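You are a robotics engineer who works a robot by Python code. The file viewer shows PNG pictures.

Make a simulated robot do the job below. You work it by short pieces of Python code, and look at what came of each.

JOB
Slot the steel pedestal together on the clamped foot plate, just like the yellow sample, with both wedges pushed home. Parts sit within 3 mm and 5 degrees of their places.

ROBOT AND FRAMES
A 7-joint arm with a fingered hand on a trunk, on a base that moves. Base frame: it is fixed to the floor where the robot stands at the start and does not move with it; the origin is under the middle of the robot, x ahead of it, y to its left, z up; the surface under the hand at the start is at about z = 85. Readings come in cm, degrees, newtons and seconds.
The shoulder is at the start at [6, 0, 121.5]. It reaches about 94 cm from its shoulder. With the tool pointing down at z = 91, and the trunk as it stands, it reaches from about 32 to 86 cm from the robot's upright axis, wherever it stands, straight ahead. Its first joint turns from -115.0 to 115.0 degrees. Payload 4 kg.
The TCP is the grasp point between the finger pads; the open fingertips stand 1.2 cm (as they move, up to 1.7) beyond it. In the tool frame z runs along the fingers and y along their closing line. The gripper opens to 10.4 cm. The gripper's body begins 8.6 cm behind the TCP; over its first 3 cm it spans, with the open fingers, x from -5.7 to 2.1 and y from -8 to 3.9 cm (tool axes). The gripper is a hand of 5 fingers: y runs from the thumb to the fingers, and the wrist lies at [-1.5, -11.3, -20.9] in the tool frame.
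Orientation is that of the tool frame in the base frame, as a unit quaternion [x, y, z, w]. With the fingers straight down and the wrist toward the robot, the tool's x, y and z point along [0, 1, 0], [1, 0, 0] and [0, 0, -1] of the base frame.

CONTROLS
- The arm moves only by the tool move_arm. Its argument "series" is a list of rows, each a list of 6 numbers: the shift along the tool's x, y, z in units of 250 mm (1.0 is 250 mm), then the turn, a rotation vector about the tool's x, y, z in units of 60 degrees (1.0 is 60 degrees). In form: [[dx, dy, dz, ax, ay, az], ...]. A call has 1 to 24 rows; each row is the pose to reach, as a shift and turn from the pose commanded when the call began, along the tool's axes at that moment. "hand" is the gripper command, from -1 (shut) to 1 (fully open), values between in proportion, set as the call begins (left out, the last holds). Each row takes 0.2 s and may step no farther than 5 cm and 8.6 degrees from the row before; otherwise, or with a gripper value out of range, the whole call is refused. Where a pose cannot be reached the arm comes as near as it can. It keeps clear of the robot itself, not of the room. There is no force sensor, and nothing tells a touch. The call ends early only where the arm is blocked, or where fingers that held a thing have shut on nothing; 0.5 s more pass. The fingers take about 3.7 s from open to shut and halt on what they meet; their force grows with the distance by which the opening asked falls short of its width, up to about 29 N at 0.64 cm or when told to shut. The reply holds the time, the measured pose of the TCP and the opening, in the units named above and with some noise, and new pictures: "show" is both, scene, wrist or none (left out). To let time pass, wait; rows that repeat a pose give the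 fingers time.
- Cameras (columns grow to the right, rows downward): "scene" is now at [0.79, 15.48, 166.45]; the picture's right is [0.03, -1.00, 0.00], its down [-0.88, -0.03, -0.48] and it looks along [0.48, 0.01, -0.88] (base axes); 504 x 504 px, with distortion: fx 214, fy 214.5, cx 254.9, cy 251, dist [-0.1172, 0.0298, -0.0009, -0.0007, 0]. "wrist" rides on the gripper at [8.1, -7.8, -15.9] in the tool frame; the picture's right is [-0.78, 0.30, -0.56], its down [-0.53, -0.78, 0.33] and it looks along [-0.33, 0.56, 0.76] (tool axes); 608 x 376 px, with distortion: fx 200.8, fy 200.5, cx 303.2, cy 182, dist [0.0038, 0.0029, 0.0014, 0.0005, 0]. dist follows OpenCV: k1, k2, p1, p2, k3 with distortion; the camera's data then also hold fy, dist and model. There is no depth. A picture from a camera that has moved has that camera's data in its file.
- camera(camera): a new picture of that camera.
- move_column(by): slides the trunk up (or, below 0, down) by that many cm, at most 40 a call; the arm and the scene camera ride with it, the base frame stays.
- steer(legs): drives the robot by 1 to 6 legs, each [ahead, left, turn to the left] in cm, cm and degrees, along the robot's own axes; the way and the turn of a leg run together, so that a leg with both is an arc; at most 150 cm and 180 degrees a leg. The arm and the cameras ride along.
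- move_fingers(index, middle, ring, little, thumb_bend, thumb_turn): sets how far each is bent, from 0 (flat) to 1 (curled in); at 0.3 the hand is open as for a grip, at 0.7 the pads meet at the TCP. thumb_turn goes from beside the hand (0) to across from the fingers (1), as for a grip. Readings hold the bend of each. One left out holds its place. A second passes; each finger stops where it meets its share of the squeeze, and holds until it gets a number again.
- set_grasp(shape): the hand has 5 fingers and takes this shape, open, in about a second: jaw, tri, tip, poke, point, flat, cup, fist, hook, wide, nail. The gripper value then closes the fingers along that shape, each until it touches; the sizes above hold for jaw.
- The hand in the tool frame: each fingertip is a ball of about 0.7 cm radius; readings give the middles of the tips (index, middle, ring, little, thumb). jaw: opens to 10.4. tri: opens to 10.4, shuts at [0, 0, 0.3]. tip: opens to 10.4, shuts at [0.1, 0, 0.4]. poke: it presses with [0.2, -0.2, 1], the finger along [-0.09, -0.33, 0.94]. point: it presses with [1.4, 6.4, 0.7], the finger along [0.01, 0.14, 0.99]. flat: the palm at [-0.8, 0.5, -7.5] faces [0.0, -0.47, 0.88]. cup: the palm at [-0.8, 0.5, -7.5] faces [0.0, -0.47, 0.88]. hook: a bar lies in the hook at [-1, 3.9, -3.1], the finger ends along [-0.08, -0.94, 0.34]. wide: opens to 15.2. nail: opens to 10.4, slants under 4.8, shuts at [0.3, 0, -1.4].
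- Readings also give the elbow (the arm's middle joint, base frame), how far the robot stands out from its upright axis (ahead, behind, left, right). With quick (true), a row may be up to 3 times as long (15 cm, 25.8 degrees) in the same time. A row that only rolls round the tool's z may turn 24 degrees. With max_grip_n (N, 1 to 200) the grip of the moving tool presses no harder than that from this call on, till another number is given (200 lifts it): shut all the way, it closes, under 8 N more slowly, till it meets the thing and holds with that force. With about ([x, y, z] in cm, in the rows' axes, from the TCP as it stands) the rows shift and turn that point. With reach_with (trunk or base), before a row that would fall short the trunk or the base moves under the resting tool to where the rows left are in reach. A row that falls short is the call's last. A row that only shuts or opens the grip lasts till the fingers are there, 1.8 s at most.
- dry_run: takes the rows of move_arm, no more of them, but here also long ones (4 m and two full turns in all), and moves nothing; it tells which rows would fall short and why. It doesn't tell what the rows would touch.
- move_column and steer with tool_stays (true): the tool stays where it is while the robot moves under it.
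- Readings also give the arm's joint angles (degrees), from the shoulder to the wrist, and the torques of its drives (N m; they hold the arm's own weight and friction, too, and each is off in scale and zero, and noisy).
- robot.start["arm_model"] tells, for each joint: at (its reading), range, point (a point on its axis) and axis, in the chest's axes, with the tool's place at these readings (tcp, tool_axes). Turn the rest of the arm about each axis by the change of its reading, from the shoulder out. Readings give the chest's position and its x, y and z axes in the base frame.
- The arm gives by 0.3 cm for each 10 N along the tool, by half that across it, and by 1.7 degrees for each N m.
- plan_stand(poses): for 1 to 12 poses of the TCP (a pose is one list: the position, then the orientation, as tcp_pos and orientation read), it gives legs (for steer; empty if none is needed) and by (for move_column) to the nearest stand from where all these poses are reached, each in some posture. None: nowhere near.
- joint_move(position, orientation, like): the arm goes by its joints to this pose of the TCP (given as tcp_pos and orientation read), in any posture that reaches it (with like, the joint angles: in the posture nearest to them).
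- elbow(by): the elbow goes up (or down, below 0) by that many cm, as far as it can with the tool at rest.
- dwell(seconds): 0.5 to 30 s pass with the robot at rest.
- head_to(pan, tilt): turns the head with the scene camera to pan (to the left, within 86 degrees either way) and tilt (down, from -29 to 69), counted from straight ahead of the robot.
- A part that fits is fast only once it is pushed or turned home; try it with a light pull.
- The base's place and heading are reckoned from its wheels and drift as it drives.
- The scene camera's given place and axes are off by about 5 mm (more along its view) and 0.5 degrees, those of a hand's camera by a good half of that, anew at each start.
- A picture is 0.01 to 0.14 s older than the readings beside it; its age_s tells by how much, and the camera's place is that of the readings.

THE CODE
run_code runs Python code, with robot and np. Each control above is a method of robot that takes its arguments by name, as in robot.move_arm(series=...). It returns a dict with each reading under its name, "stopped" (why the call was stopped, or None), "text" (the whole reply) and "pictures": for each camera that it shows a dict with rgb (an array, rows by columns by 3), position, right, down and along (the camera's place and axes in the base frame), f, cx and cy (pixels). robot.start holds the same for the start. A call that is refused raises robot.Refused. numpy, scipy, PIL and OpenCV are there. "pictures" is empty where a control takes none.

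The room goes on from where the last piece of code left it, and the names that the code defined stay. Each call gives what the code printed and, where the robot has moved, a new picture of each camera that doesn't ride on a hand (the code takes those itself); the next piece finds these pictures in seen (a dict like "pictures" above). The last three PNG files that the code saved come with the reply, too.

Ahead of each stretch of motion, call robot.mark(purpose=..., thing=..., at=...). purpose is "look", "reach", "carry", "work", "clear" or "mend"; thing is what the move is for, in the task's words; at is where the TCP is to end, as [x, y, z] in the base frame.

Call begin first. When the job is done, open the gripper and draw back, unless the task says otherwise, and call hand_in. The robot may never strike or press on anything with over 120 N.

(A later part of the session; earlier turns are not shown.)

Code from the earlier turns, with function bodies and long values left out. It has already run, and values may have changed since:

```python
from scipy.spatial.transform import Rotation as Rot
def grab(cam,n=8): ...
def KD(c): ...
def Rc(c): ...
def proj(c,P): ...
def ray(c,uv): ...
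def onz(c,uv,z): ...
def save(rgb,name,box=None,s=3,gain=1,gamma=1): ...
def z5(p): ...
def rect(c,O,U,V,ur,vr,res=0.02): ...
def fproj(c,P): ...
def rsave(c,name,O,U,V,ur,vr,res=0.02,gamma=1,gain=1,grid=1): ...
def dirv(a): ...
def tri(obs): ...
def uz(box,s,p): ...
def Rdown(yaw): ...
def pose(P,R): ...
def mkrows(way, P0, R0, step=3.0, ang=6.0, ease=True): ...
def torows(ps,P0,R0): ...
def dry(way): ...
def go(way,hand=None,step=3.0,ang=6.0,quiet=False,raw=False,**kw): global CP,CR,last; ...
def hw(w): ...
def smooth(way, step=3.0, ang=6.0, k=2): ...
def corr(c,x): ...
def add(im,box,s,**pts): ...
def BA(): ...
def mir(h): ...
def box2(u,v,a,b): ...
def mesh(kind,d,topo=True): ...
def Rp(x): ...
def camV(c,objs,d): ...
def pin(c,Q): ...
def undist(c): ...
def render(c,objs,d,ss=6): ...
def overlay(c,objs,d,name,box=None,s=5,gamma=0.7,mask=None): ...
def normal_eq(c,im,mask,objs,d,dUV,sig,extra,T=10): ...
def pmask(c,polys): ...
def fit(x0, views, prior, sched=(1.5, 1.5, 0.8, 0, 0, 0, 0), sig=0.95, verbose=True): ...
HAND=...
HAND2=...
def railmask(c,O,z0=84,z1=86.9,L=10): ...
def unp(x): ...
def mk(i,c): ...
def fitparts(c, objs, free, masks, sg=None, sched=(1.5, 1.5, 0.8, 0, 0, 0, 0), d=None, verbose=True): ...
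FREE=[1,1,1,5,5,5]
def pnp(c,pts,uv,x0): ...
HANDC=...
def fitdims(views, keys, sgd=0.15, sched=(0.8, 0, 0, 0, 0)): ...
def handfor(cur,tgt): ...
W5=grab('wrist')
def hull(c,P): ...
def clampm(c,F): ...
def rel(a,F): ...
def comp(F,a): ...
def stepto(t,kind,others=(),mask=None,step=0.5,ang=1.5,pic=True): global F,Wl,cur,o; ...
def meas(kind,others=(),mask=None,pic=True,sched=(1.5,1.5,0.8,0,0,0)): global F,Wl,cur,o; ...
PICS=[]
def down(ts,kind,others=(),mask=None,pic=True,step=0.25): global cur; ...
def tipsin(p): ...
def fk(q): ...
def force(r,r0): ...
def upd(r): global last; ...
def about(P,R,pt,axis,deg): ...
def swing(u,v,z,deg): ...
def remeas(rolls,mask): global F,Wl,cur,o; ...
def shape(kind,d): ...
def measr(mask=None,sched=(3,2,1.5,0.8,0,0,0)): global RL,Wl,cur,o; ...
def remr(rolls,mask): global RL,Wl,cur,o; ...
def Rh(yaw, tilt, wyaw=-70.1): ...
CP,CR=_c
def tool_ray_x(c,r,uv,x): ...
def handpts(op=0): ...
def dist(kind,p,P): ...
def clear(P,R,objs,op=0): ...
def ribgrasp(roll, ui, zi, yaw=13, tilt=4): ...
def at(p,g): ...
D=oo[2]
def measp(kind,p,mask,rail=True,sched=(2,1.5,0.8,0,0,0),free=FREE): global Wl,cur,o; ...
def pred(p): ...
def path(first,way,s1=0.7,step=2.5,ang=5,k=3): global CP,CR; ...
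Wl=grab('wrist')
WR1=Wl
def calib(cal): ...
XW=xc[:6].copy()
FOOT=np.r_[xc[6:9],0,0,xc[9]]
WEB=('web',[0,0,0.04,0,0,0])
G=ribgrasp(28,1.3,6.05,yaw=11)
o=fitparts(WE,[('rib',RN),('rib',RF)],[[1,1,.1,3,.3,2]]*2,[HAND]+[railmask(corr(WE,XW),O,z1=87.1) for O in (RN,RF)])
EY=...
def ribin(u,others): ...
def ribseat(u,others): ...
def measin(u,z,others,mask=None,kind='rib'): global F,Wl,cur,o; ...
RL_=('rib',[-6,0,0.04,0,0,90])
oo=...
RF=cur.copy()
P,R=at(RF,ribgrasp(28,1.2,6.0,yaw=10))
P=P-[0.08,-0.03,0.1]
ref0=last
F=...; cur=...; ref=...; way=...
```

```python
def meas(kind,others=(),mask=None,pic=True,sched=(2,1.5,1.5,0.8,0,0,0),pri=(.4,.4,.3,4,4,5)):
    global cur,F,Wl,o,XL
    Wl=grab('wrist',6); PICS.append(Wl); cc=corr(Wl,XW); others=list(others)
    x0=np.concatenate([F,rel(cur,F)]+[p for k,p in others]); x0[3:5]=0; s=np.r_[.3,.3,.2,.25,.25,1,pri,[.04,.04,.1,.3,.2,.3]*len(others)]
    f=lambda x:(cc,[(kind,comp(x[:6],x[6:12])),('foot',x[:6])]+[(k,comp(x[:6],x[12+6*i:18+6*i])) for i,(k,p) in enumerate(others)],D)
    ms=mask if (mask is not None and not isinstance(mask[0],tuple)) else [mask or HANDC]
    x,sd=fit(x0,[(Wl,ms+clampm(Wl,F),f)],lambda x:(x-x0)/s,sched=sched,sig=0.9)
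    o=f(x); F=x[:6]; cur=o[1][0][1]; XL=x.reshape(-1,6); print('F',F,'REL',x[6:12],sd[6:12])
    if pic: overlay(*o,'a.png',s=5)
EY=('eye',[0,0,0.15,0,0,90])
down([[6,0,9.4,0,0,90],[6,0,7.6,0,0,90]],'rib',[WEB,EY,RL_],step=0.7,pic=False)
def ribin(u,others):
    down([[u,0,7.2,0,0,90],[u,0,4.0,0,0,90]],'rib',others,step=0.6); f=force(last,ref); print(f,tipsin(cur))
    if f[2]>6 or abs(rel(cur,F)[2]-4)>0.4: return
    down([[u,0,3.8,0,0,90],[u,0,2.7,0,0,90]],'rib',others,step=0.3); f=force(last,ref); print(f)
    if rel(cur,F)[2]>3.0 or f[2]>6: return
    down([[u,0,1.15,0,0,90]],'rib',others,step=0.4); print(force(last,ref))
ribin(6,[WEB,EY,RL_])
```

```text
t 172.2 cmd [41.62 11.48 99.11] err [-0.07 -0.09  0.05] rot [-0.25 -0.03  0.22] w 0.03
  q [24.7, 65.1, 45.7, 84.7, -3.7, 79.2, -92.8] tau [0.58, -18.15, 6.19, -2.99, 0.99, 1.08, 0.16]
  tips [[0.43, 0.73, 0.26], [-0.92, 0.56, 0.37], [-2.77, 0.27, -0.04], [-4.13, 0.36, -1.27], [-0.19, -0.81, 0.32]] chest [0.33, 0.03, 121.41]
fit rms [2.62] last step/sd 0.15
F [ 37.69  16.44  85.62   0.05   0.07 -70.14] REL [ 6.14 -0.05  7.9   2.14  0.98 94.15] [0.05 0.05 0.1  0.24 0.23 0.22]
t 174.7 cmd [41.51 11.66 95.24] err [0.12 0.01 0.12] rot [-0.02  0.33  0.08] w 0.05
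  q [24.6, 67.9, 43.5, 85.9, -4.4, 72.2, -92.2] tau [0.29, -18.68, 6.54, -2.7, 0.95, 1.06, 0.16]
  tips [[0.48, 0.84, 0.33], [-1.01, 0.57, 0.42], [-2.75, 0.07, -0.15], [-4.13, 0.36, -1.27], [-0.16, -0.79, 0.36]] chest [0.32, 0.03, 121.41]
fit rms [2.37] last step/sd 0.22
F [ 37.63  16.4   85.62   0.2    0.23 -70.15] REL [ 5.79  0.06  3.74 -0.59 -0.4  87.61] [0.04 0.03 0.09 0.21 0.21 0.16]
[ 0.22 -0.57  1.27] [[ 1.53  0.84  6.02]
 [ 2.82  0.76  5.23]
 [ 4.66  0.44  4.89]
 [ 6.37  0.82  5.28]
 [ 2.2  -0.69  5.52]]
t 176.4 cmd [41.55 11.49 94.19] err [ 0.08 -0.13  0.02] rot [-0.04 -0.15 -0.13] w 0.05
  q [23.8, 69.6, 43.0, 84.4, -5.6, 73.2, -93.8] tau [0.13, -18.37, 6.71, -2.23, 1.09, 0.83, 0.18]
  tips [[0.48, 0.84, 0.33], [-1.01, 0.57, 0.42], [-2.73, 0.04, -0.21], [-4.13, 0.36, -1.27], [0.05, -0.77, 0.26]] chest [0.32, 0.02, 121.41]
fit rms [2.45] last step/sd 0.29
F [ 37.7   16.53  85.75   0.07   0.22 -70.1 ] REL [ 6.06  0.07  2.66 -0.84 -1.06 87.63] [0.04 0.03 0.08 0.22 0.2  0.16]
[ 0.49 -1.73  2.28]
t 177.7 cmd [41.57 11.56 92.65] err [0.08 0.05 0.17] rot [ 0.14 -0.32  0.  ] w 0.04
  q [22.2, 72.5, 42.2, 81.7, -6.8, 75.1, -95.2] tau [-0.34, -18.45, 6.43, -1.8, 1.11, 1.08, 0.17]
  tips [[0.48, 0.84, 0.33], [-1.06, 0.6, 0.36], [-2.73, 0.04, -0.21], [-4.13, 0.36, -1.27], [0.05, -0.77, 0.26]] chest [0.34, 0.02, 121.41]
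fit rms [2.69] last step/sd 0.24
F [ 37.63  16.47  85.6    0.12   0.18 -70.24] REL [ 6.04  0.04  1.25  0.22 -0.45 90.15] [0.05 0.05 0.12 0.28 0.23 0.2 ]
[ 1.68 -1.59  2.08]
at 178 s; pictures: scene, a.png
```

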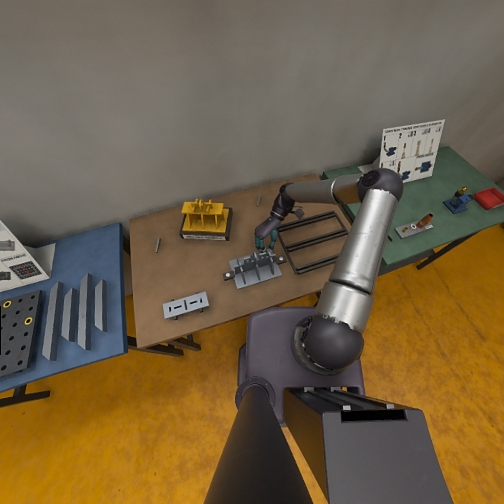

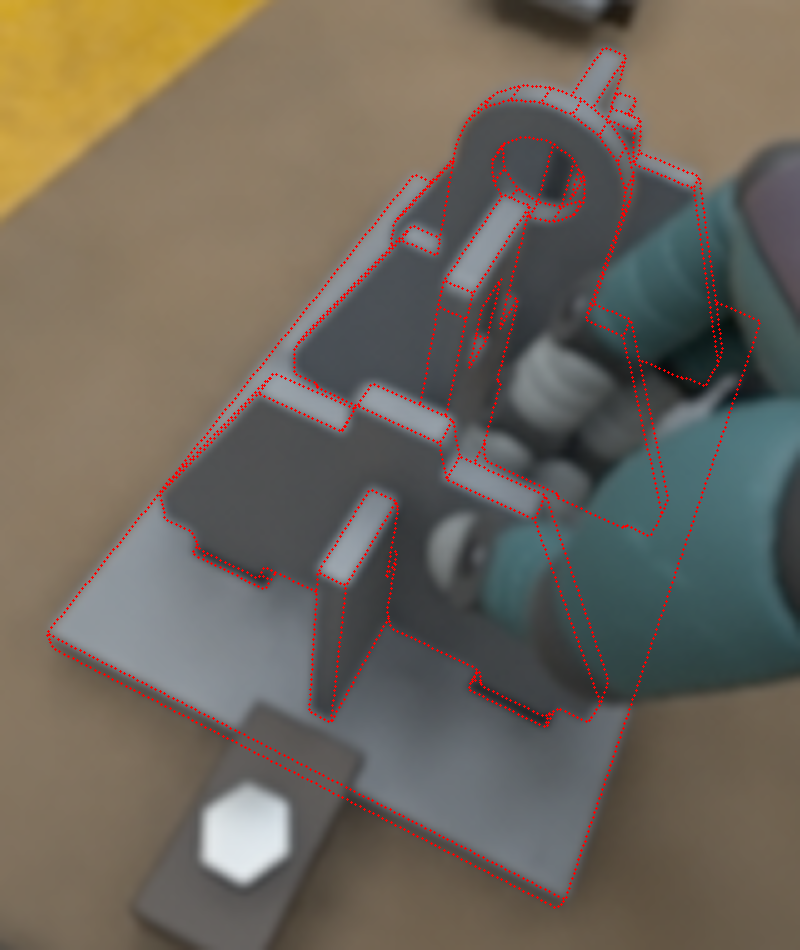

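```python
go([(CP-[0,0,0.8],CR)],step=0.18); measin(6,0.4,[WEB,EY,RL_]); f=force(last,ref); print(f)
if rel(cur,F)[2]<0.6 and f[2]<6:
    go([(CP-[0,0,rel(cur,F)[2]+0.25],CR)],step=0.2); measin(6,0.1,[WEB,EY,RL_]); print(force(last,ref))
```

```text
t 179.0 cmd [41.57 11.56 91.85] err [0.01 0.   0.1 ] rot [ 0.14 -0.32  0.  ] w 0.05
  q [21.9, 73.5, 41.8, 81.1, -7.1, 74.8, -95.6] tau [-0.66, -18.4, 6.92, -1.74, 1.18, 1.08, 0.19]
  tips [[0.48, 0.84, 0.33], [-1.06, 0.6, 0.36], [-2.73, 0.04, -0.21], [-4.13, 0.36, -1.27], [0.05, -0.77, 0.26]] chest [0.34, 0.02, 121.41]
fit rms [2.58] last step/sd 0.40
[[ 37.67  16.59  85.68   0.06   0.29 -70.14]
 [  5.99   0.02   0.21  -0.65  -0.38  90.1 ]
 [ -0.01   0.01   0.12   0.12   0.01  -0.15]
 [ -0.01   0.01   0.16   0.36   0.02  90.07]
 [ -6.     0.02   0.04  -0.16   0.04  90.08]] [0.03 0.03 0.08 0.32 0.25 0.29]
[ 1.77 -2.08  1.91]
t 179.7 cmd [41.57 11.56 91.39] err [ 0.16 -0.02  0.46] rot [ 0.14 -0.32  0.  ] w 0.05
  q [21.8, 73.7, 41.8, 80.9, -7.1, 74.7, -95.7] tau [-0.98, -17.39, 5.53, -1.45, 0.63, 0.59, 0.05]
  tips [[0.48, 0.84, 0.33], [-1.06, 0.6, 0.36], [-2.72, 0.02, -0.06], [-4.13, 0.36, -1.27], [0.05, -0.77, 0.26]] chest [0.31, 0.01, 121.42]
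fit rms [2.62] last step/sd 0.24
[[ 37.68  16.38  85.71   0.06   0.3  -70.17]
 [  6.01   0.01   0.13  -0.6   -0.16  90.04]
 [ -0.    -0.     0.16   0.02   0.    -0.1 ]
 [ -0.     0.     0.16   0.32   0.01  90.04]
 [ -6.     0.03   0.04  -0.1    0.07  90.09]] [0.03 0.03 0.08 0.31 0.25 0.28]
[ 2.29 -2.01  6.55]
at 180 s; pictures: scene, a.png
```

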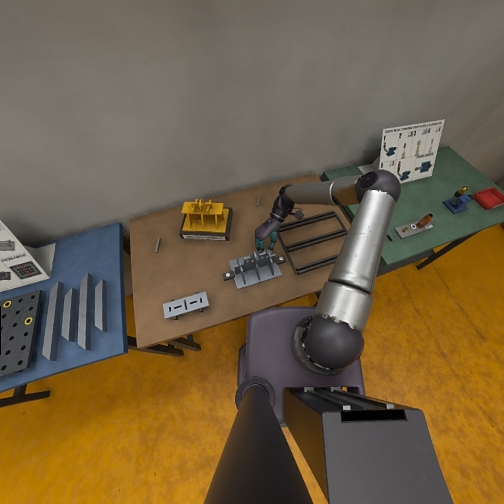

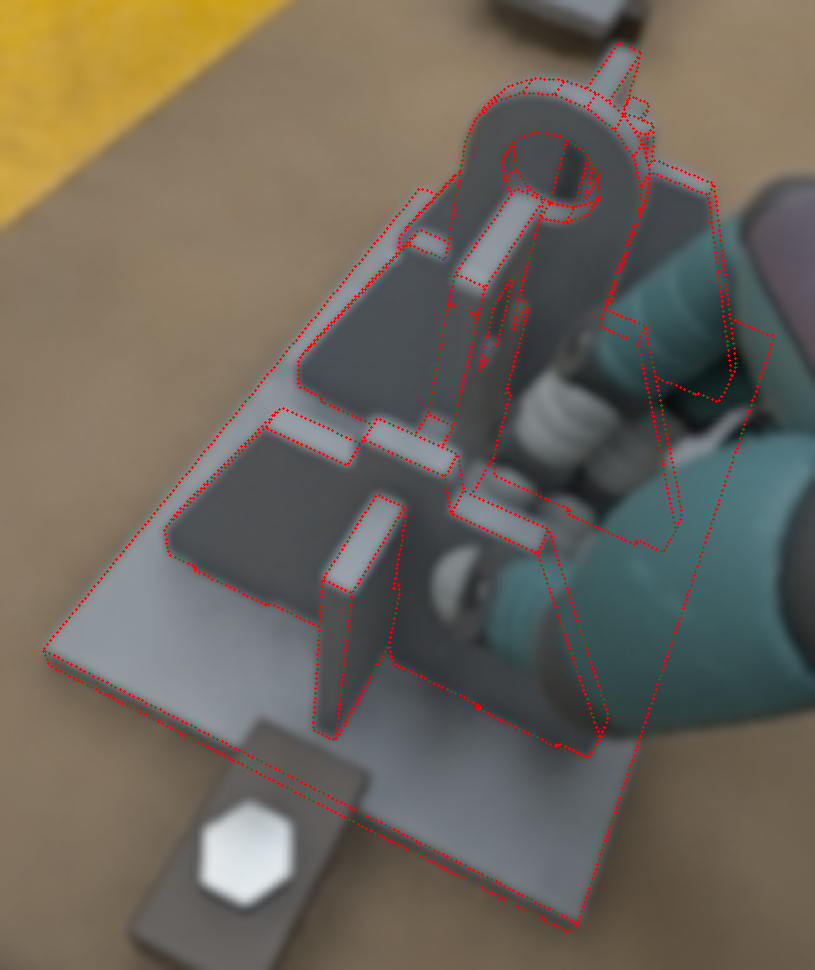

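```python
robot.mark(purpose='clear',thing='second end rib',at=list(map(float,CP+2.5*dirv(20)+[0,0,11])))
go([(CP+0.1*dirv(20)+[0,0,0.2],CR)]*4,raw=True,hand=hw(2.0),quiet=True)
go(smooth([(CP+2.5*dirv(20)+[0,0,11],CR)],step=2,k=3),raw=True)
RR_=('rib',[6,0,0.04,0,0,90]); measin(6,0.05,[WEB,EY,RL_],mask=HAND)
TOP=np.array([20.3,42.1,87.4,0,0,-70.])
Rt=Rh(0,0)
print(dry([(TOP[:3]+[0,0,15],Rt),(TOP[:3]+[0,0,0.6],Rt),(TOP[:3]+[0,0,15],Rt),(FOOT[:3]+[0,0,15],Rt),(FOOT[:3]+[0,0,7.5],Rt)]))
print(last['elbow'])
```

```text
t 183.2 cmd [ 44.01  12.45 102.59] err [0.08 0.11 0.07] rot [-0.05 -0.24 -0.18] w 2.12
  q [22.0, 63.6, 46.7, 78.8, -2.1, 84.8, -90.3] tau [-0.41, -18.52, 6.34, -3.47, 0.79, 0.87, 0.13]
  tips [[0.57, 1.67, 0.42], [-1.07, 1.76, 0.39], [-2.71, 1.73, 0.05], [-4.14, 1.85, -1.2], [0.01, -1.79, 0.25]] chest [0.31, 0.04, 121.41]
fit rms [3.07] last step/sd 0.09
[[ 37.62  16.48  85.81   0.02   0.2  -70.17]
 [  5.98   0.02   0.16  -0.16   0.03  90.13]
 [ -0.04  -0.01   0.04   0.09  -0.19  -0.06]
 [  0.     0.02   0.18  -0.07  -0.04  90.05]
 [ -6.01   0.01   0.07  -0.11   0.06  90.  ]] [0.03 0.03 0.11 0.32 0.31 0.23]
every row is in reach
fingertips at the last pose, as now bent (base frame): [[39.3, 17.7, 92.9], [39.9, 16.1, 92.9], [40.4, 14.6, 93.3], [41.1, 13.2, 94.5], [36.2, 15.9, 93.0]]
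[35.01, -11.9, 136.92]
at 183 s; pictures: scene, a.png
```

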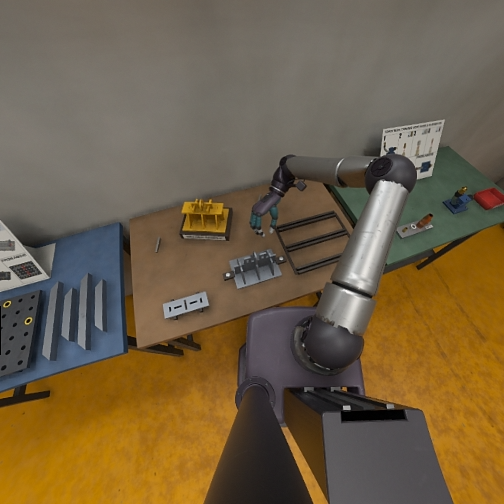

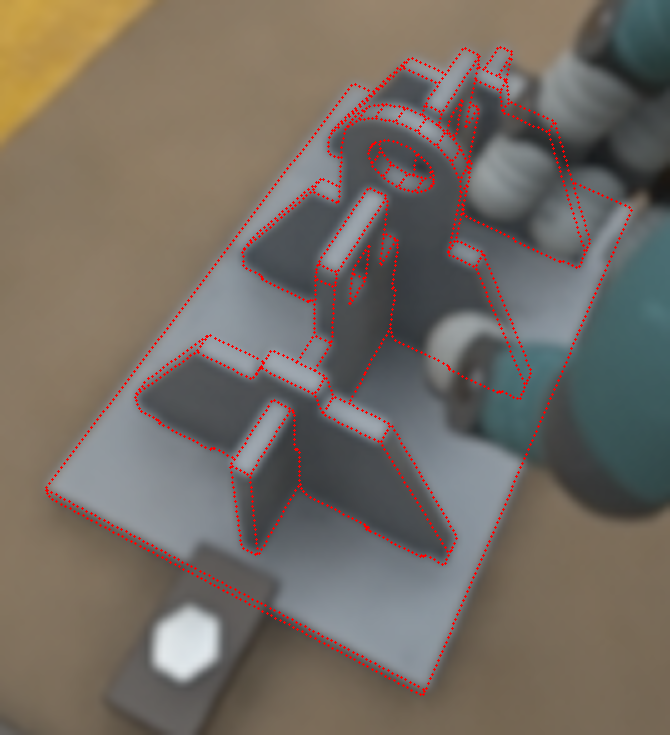

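```python
robot.mark(purpose='reach',thing='top plate',at=[20.3,42.1,88.0])
go(smooth([(TOP[:3]+[4,-6,15],Rt),(TOP[:3]+[0,0,7],Rt)],step=3,ang=6,k=2),raw=True,hand=hw(8.6)); print(last['elbow'])
WT1=grab('wrist'); save(WT1['rgb'],'w.png',None,2.4,gamma=0.8)
```

```text
t 188.4 cmd [20.3 42.1 94.4] err [ 0.1   0.11 -0.04] rot [-0.19  0.13  0.05] w 8.52
  q [-64.1, 44.3, 22.7, 115.4, 87.8, -46.1, -39.5] tau [0.03, -15.09, 2.25, -3.12, -0.5, -0.61, 0.09]
  tips [[0.6, 4.96, 0.52], [-1.15, 4.98, 0.33], [-2.67, 5.05, 0.0], [-4.21, 4.92, -1.48], [-0.04, -5.08, 0.28]] chest [0.1, 0.23, 121.57]
[16.56, 21.68, 146.62]
at 188 s; pictures: scene, w.png
```

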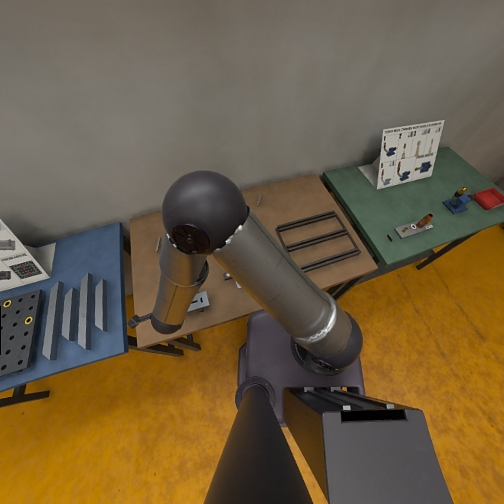

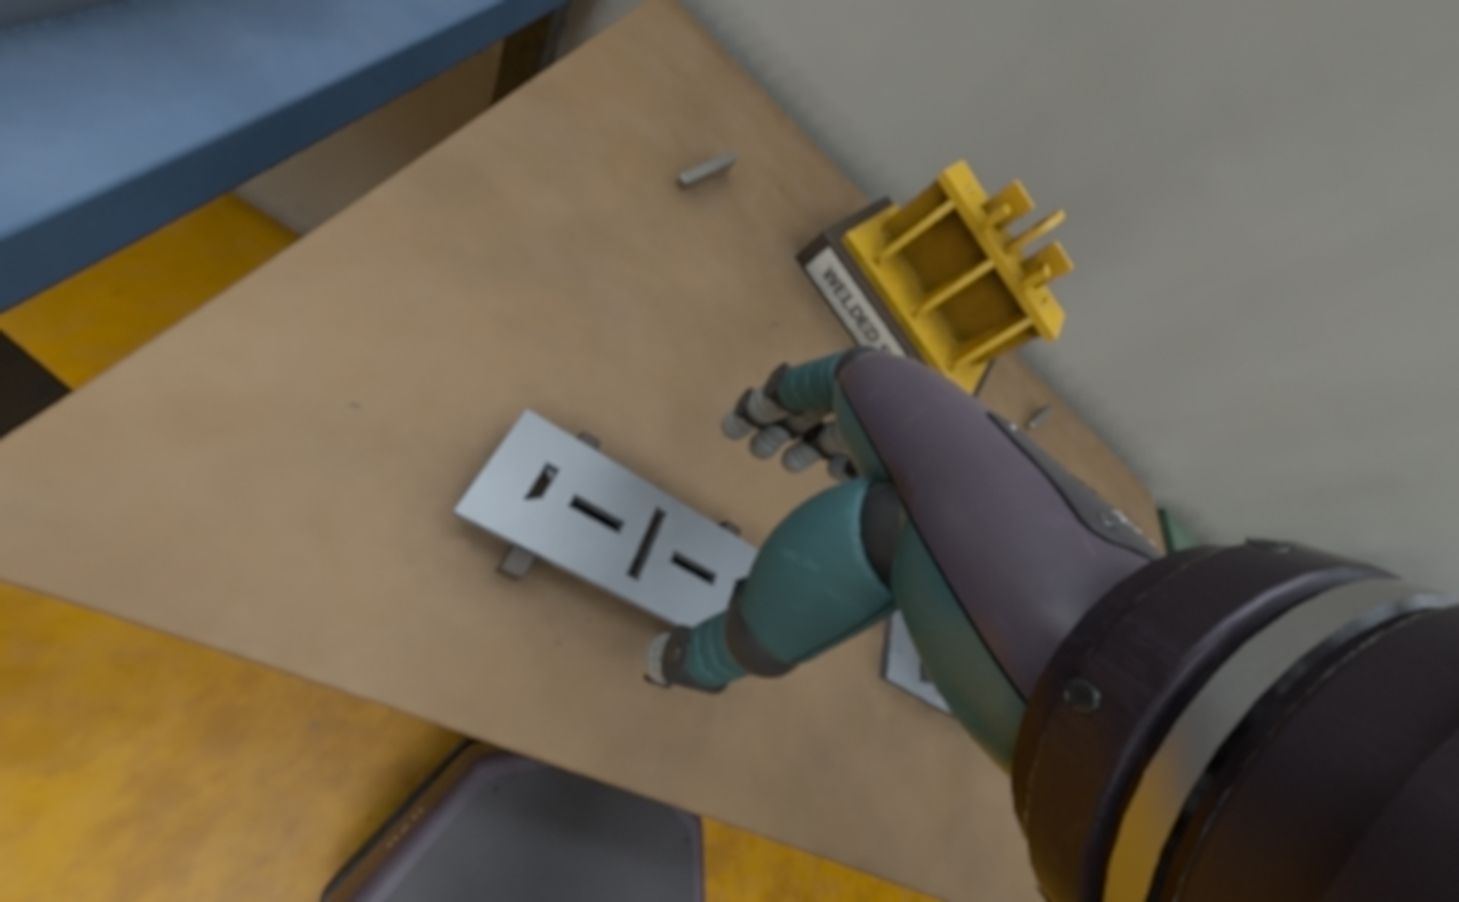

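```python
_shape2=shape
def shape(kind,d):
    l,ab,o_=_shape2(kind,d)
    return (l,(0,d['pt']),o_) if kind=='top' else (l,ab,o_)
D['pt']=0.8
HANDW=[(264,268),(272,258),(288,256),(302,243),(312,222),(322,205),(298,182),(303,160),(350,140),(420,160),(608,230),(608,376),(400,376),(365,262),(325,285),(300,292),(266,290)]
p=pnp(WT1,[(-8.5,-3,.8),(-8.5,3,.8),(0,0,.8),(3,0,.8),(-3,0,.8)],[uz((0,0),2.4,q) for q in [(453,511),(528,409),(647,543),(694,568),(597,513)]],TOP); p[3:5]=0
oo=fitdims([(WT1,[('top',p)],[[1,1,1,.2,.2,3]],[HANDW]),(W5,[('top',p)],[[.3,.3,.2,.2,.2,1]],[])],['pL','pW','ps','pr','pw','pe','pt'],sched=(3,3,2,1.5,0.8,0,0,0))
overlay(*oo[0],'a.png',s=7); overlay(*oo[1],'b.png',box=(0,40,80,140),s=7); D=oo[0][2]; TOP=oo[0][1][0][1].copy()
```

```text
pnp [ 21.08  42.32  86.32  -1.81  -1.47 -70.57] 0.3930161650098114
fit rms [3.05 2.42] last step/sd 0.12
{'pL': (8.484, 0.017), 'pW': (2.917, 0.01), 'ps': (0.312, 0.005), 'pr': (1.033, 0.035), 'pw': (1.416, 0.012), 'pe': (1.946, 0.015), 'pt': (0.766, 0.014)}
[[ 21.05  42.37  86.47  -0.03   0.02 -69.84]
 [ 21.09  42.42  86.37  -0.01  -0.03 -70.02]]
[[0.02 0.01 0.05 0.2  0.18 0.09]
 [0.03 0.14 0.18 0.18 0.2  0.18]]
at 188 s; pictures: a.png, b.png
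```

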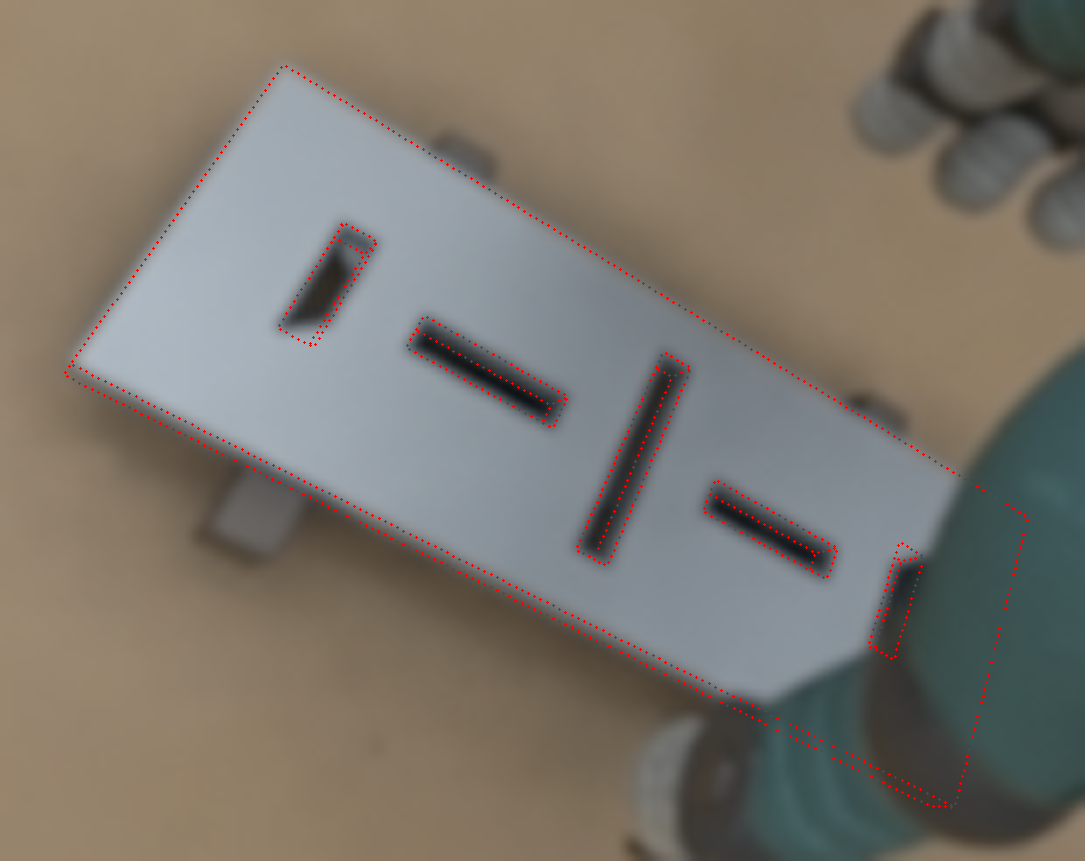

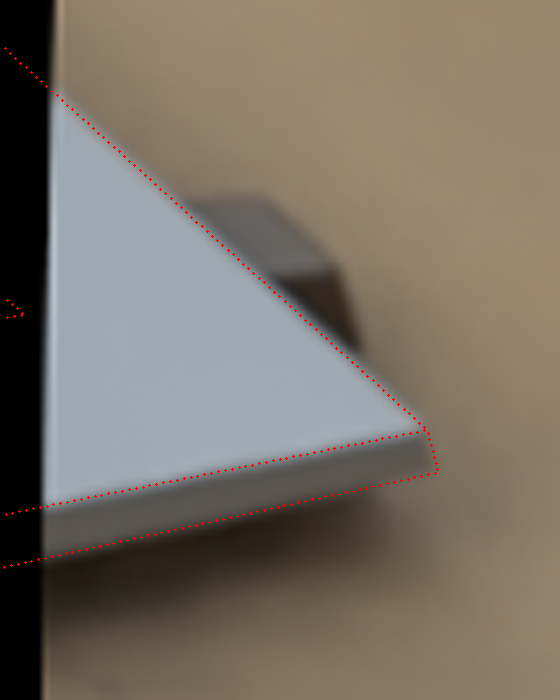

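```python
TOP[3:5]=0
GT=(np.array([0.05,0.05,0.41+0.36]),Rot.from_rotvec([0,np.radians(6),0]).as_matrix()@Rh(0,0.7,0))
P,R=at(TOP,GT); P=P-[0.05,0.05,0.05]
go(smooth([(P+[0,0,4],R),(P,R)],step=1.5,k=2),raw=True); ref0=last
measp('top',TOP,HANDW,rail=False,free=[1,1,1,.3,.3,3])
TT=np.array([[0.6,3.4,0.42],[-1.12,3.4,0.37],[-2.72,3.45,0],[0,-3.5,0.3]])
Rm=Rot.from_quat(last['orientation']).as_matrix(); print((last['tcp_pos']+TT@Rm.T-cur[:3])@Rp(cur))
```

```text
t 190.3 cmd [21.06 42.29 87.19] err [-0.02  0.14  0.09] rot [-0.05  0.12  0.02] w 8.52
  q [-64.0, 56.1, 19.1, 114.8, 65.4, -45.5, -16.4] tau [-0.07, -16.1, 1.94, -2.05, -0.49, -0.76, 0.15]
  tips [[0.6, 4.96, 0.52], [-1.15, 4.98, 0.33], [-2.67, 5.05, 0.0], [-4.21, 4.92, -1.48], [-0.04, -5.08, 0.28]] chest [0.11, 0.24, 121.57]
fit rms [3.16] last step/sd 0.11
top [21.044, 42.268, 86.495, -0.104, -0.358, -70.167] [0.007, 0.003, 0.011, 0.171, 0.125, 0.057]
[[-0.81  3.45  0.47]
 [ 0.91  3.46  0.33]
 [ 2.54  3.52  0.53]
 [-0.17 -3.45  0.45]]
at 190 s; pictures: scene, b.png
```

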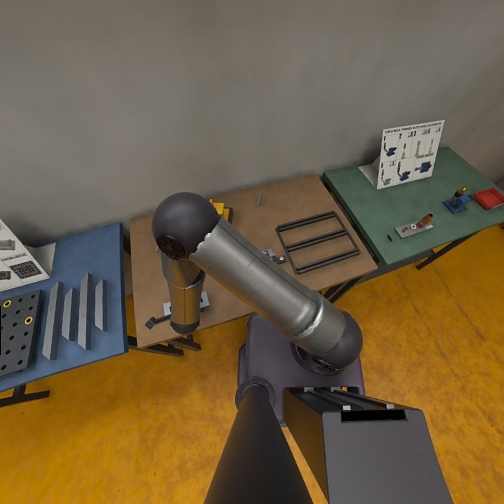

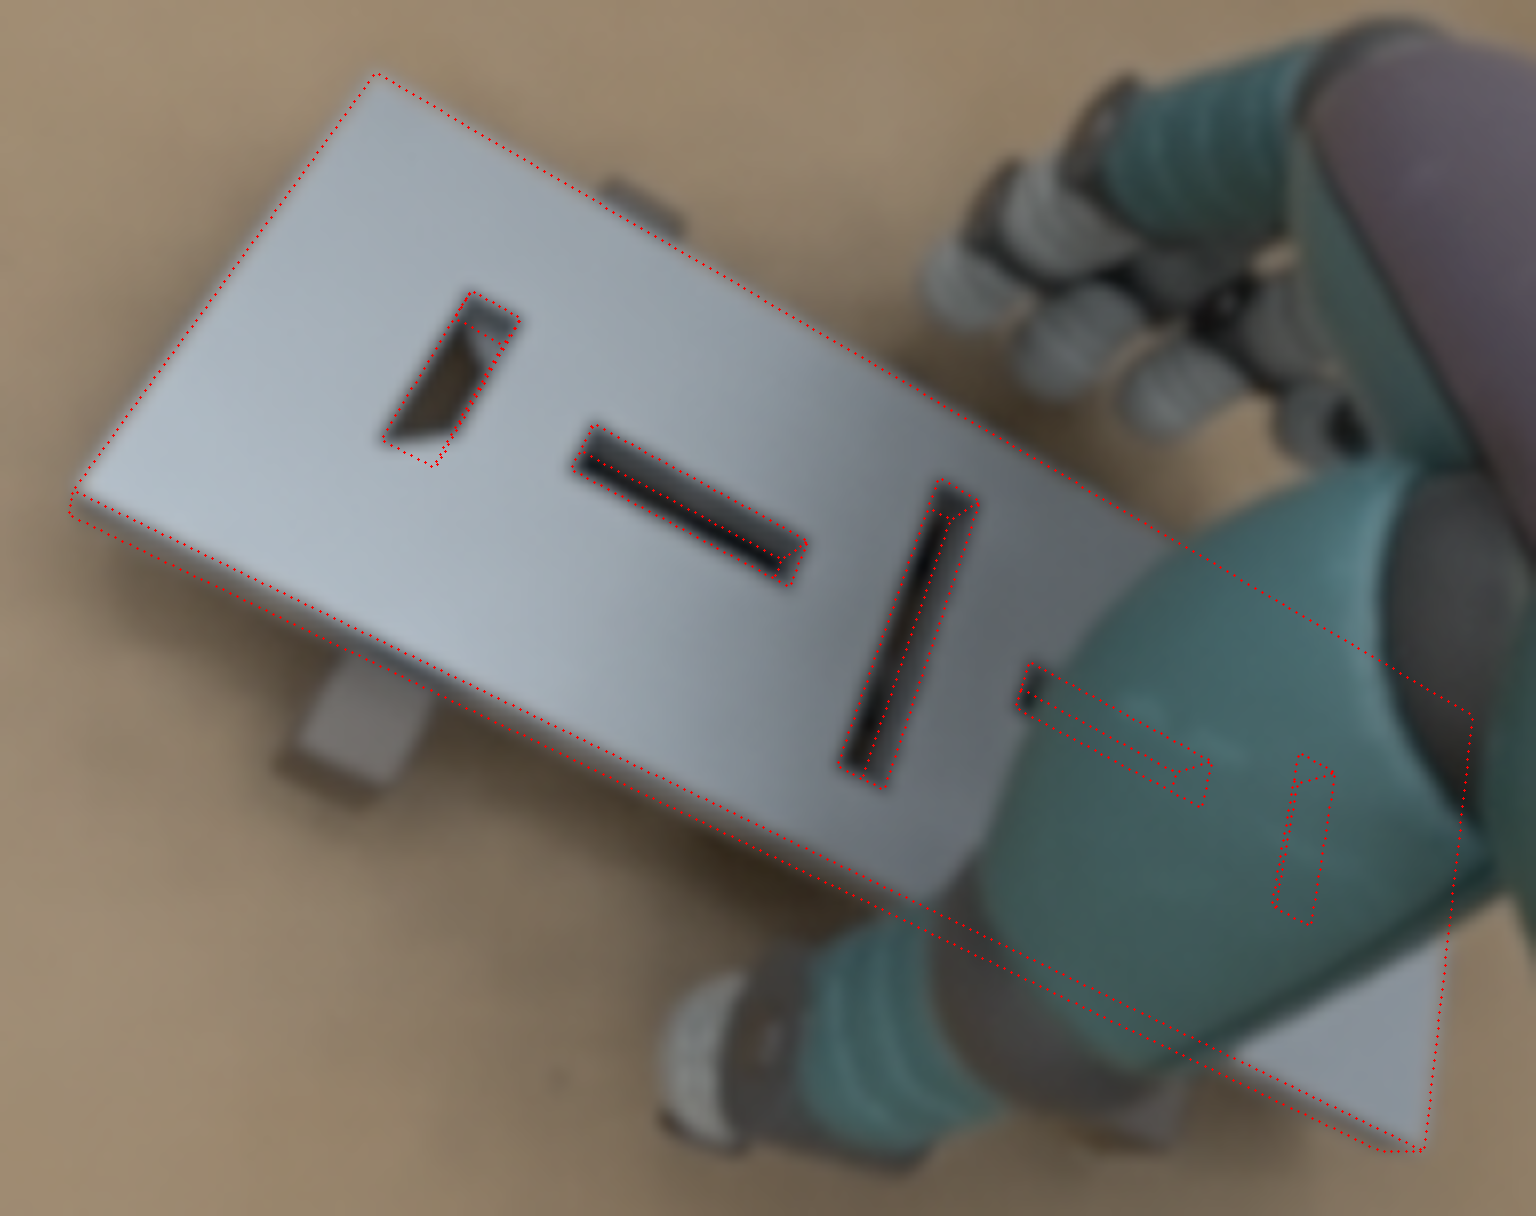

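```python
go([(CP+0.15*dirv(-70)+[0,0,-0.12],CR)]*7,raw=True,hand=-1)
HANDT=[(268,248),(276,240),(300,238),(304,226),(314,208),(322,203),(292,190),(303,160),(350,140),(420,160),(608,230),(608,376),(400,376),(366,252),(325,280),(300,278),(270,272)]
measp('top',cur,HANDT,rail=False); print(tipsin(cur))
robot.mark(purpose='carry',thing='top plate onto the tabs and the eye',at=[37.75,16.5,93.4])
go([(CP+[0,0,1.0],CR)],step=0.35); measp('top',cur+[0,0,1,0,0,0],HANDT,rail=False,sched=(3,2,1.5,0.8,0,0)); print(tipsin(cur),force(last,ref0))
```

```text
t 193.1 cmd [21.11 42.15 87.07] err [ 0.02 -0.08 -0.11] rot [-0.05  0.12  0.02] w 4.58
  q [-63.7, 56.4, 19.0, 115.1, 64.5, -45.5, -15.9] tau [0.71, -17.08, 1.38, -2.03, -0.24, -1.08, 0.0]
  tips [[0.54, 3.34, 0.35], [-1.12, 3.31, 0.46], [-2.77, 3.29, 0.05], [-4.21, 3.71, -1.12], [0.12, -3.43, 0.33]] chest [0.1, 0.26, 121.57]
fit rms [3.1] last step/sd 0.05
top [21.129, 42.271, 86.452, 0.015, -0.338, -71.955] [0.009, 0.004, 0.011, 0.225, 0.152, 0.067]
[[-0.5   3.26  0.25]
 [ 1.14  3.29 -0.04]
 [ 2.82  3.33  0.18]
 [ 4.37  3.8   1.19]
 [ 0.16 -3.49  0.16]]
t 194.3 cmd [21.11 42.15 88.07] err [0.1  0.   0.04] rot [-0.05  0.12  0.02] w 4.51
  q [-63.6, 54.5, 19.3, 115.8, 66.1, -45.1, -17.3] tau [0.4, -19.14, 2.53, -2.22, -0.65, -1.15, 0.19]
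  tips [[0.62, 3.33, 0.39], [-1.12, 3.31, 0.46], [-2.76, 3.31, 0.06], [-4.14, 4.0, -1.14], [0.12, -3.43, 0.33]] chest [0.12, 0.27, 121.56]
fit rms [2.76] last step/sd 0.66
top [21.116, 42.195, 87.509, 0.385, -1.64, -71.437] [0.008, 0.004, 0.011, 0.211, 0.149, 0.062]
[[-0.67  3.39  0.31]
 [ 1.05  3.42  0.01]
 [ 2.73  3.46  0.18]
 [ 4.24  4.19  1.19]
 [ 0.02 -3.35  0.27]] [ 0.88  1.26 -6.7 ]
at 194 s; pictures: scene, b.png
```

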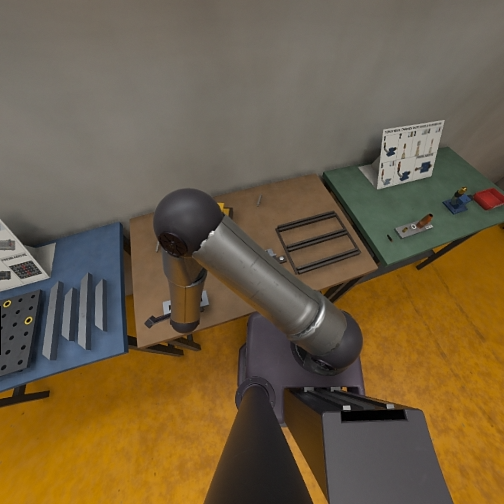

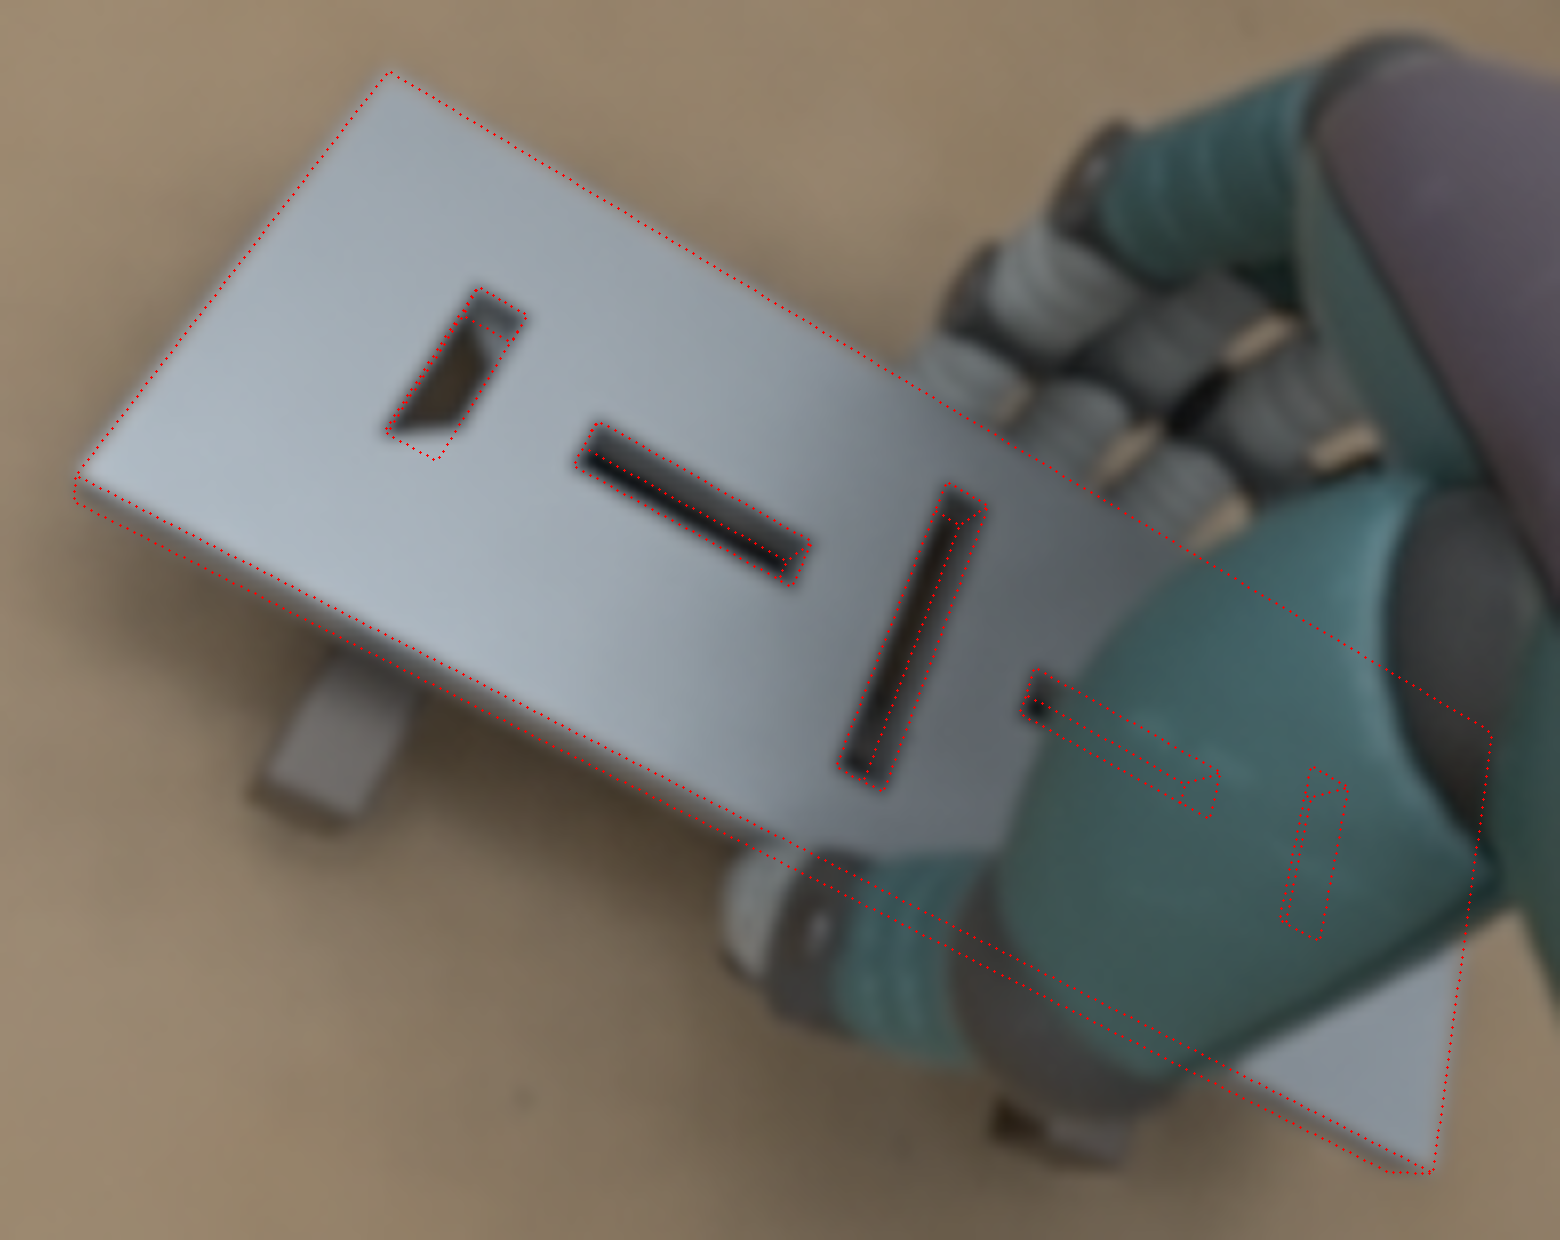

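```python
F=FOOT.copy(); F[:3]=[37.75,16.5,85.7]; tgt=comp(F,[0,0,13.2,0,0,0])
way=[handfor(cur,cur+[1,-2,10,0,0,0]),handfor(cur,comp(F,[-16,-3,14.5,0,0,0])),handfor(cur,comp(F,[0,0,14.3,0,0,0])),handfor(cur,tgt)]
print(dry(way))
go(smooth(way,step=2.2,ang=5,k=3),raw=True); cur=tgt; ref=last
ALL=[WEB,EY,RL_,RR_]
meas('top',ALL,mask=HANDT,sched=(3,3,2,1.5,0.8,0,0,0)); print(XL,tipsin(cur))
```

```text
every row is in reach
fingertips at the last pose, as now bent (base frame): [[40.6, 18.3, 99.2], [41.3, 16.7, 99.0], [41.9, 15.2, 99.2], [43.1, 13.9, 100.1], [34.6, 15.4, 99.2]]
t 199.9 cmd [37.76 16.44 99.46] err [-0.07  0.15 -0.06] rot [-0.03 -0.03  0.11] w 4.51
  q [3.4, 25.9, 25.0, 139.8, 3.1, -20.6, -6.4] tau [0.22, -11.34, 2.28, -4.1, -0.29, -1.21, 0.13]
  tips [[0.62, 3.33, 0.39], [-1.12, 3.31, 0.46], [-2.76, 3.26, 0.0], [-4.14, 4.0, -1.14], [0.0, -3.41, 0.33]] chest [0.09, 0.13, 121.41]
fit rms [3.11] last step/sd 0.26
F [ 37.85  16.42  85.69   0.07  -0.15 -70.12] REL [-0.04 -0.02 13.19 -0.4   0.25  0.77] [0.04 0.05 0.04 0.35 0.36 0.14]
[[ 37.85  16.42  85.69   0.07  -0.15 -70.12]
 [ -0.04  -0.02  13.19  -0.4    0.25   0.77]
 [ -0.    -0.01   0.04   0.05   0.01   0.01]
 [ -0.02  -0.01   0.11  -0.03  -0.04  89.89]
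 [ -6.    -0.     0.05  -0.11  -0.    90.02]
 [  5.97  -0.    -0.02   0.01  -0.04  89.83]] [[-0.86  3.27  0.25]
 [ 0.86  3.28 -0.05]
 [ 2.54  3.25  0.19]
 [ 4.05  4.    1.15]
 [-0.13 -3.46  0.15]]
at 200 s; pictures: scene, a.png
```

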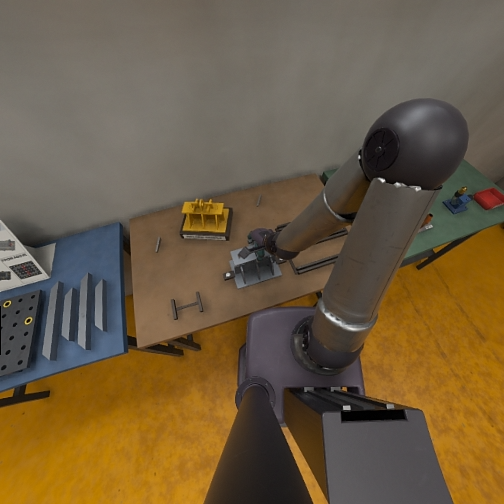

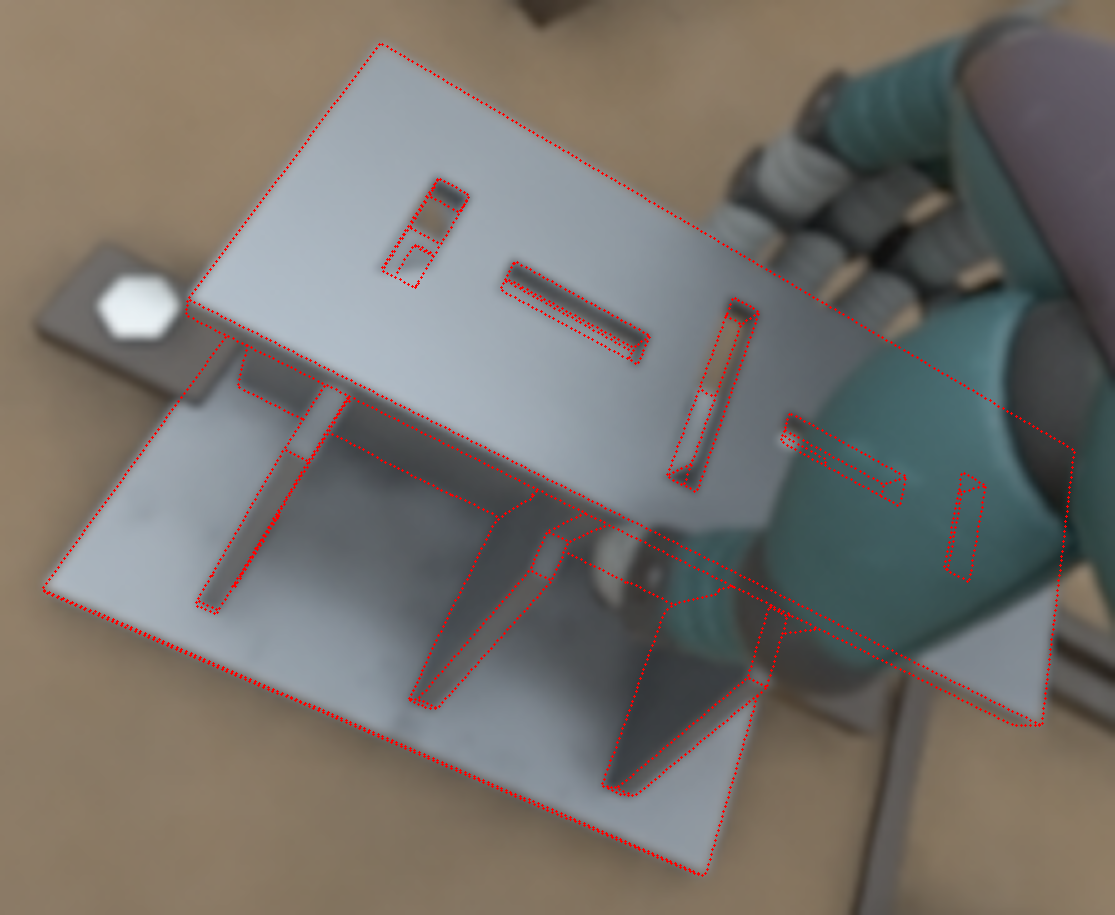

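```python
down([[0,0,12.9,0,0,0],[0,0,12.45,0,0,0]],'top',ALL,mask=HANDT,step=0.25,pic=False); print(force(last,ref)); ref=last
e=rel(cur,F)
if abs(e[0])<0.15 and abs(e[1])<0.2:
    down([[-0.01,0,12.3,e[3],e[4],0],[-0.01,0,11.75,e[3],e[4],0]],'top',ALL,mask=HANDT,step=0.14); print(force(last,ref))
```

```text
t 201.1 cmd [37.78 16.41 98.72] err [-0.    0.12  0.02] rot [0.04 0.07 0.03] w 4.51
  q [1.6, 27.5, 23.6, 140.0, 4.6, -23.2, -7.2] tau [-0.5, -11.72, 1.98, -3.33, -0.23, -1.3, 0.13]
  tips [[0.62, 3.33, 0.39], [-1.12, 3.31, 0.46], [-2.76, 3.26, 0.0], [-4.14, 4.0, -1.14], [0.0, -3.41, 0.33]] chest [0.11, 0.13, 121.4]
fit rms [2.97] last step/sd 0.31
F [ 37.85  16.51  85.76   0.03  -0.12 -70.12] REL [-0.03 -0.02 12.43  0.61 -0.22 -0.08] [0.04 0.05 0.04 0.35 0.34 0.13]
[ 1.52  0.65 -2.81]
t 202.4 cmd [37.81 16.4  98.03] err [-0.02  0.01  0.07] rot [ 0.01  0.23 -0.04] w 4.51
  q [1.5, 29.2, 23.2, 139.9, 4.3, -24.6, -7.6] tau [0.33, -11.74, 2.29, -3.37, -0.4, -1.41, 0.17]
  tips [[0.62, 3.33, 0.39], [-1.12, 3.31, 0.46], [-2.76, 3.26, 0.0], [-4.14, 4.0, -1.14], [0.0, -3.41, 0.33]] chest [0.1, 0.13, 121.41]
fit rms [3.1] last step/sd 0.17
F [ 37.91  16.48  85.66   0.01  -0.14 -70.06] REL [ 0.05 -0.01 11.79  0.27 -0.18 -0.08] [0.04 0.04 0.04 0.32 0.35 0.13]
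[ 0.36  0.56 -1.78]
at 202 s; pictures: scene, a.png
```

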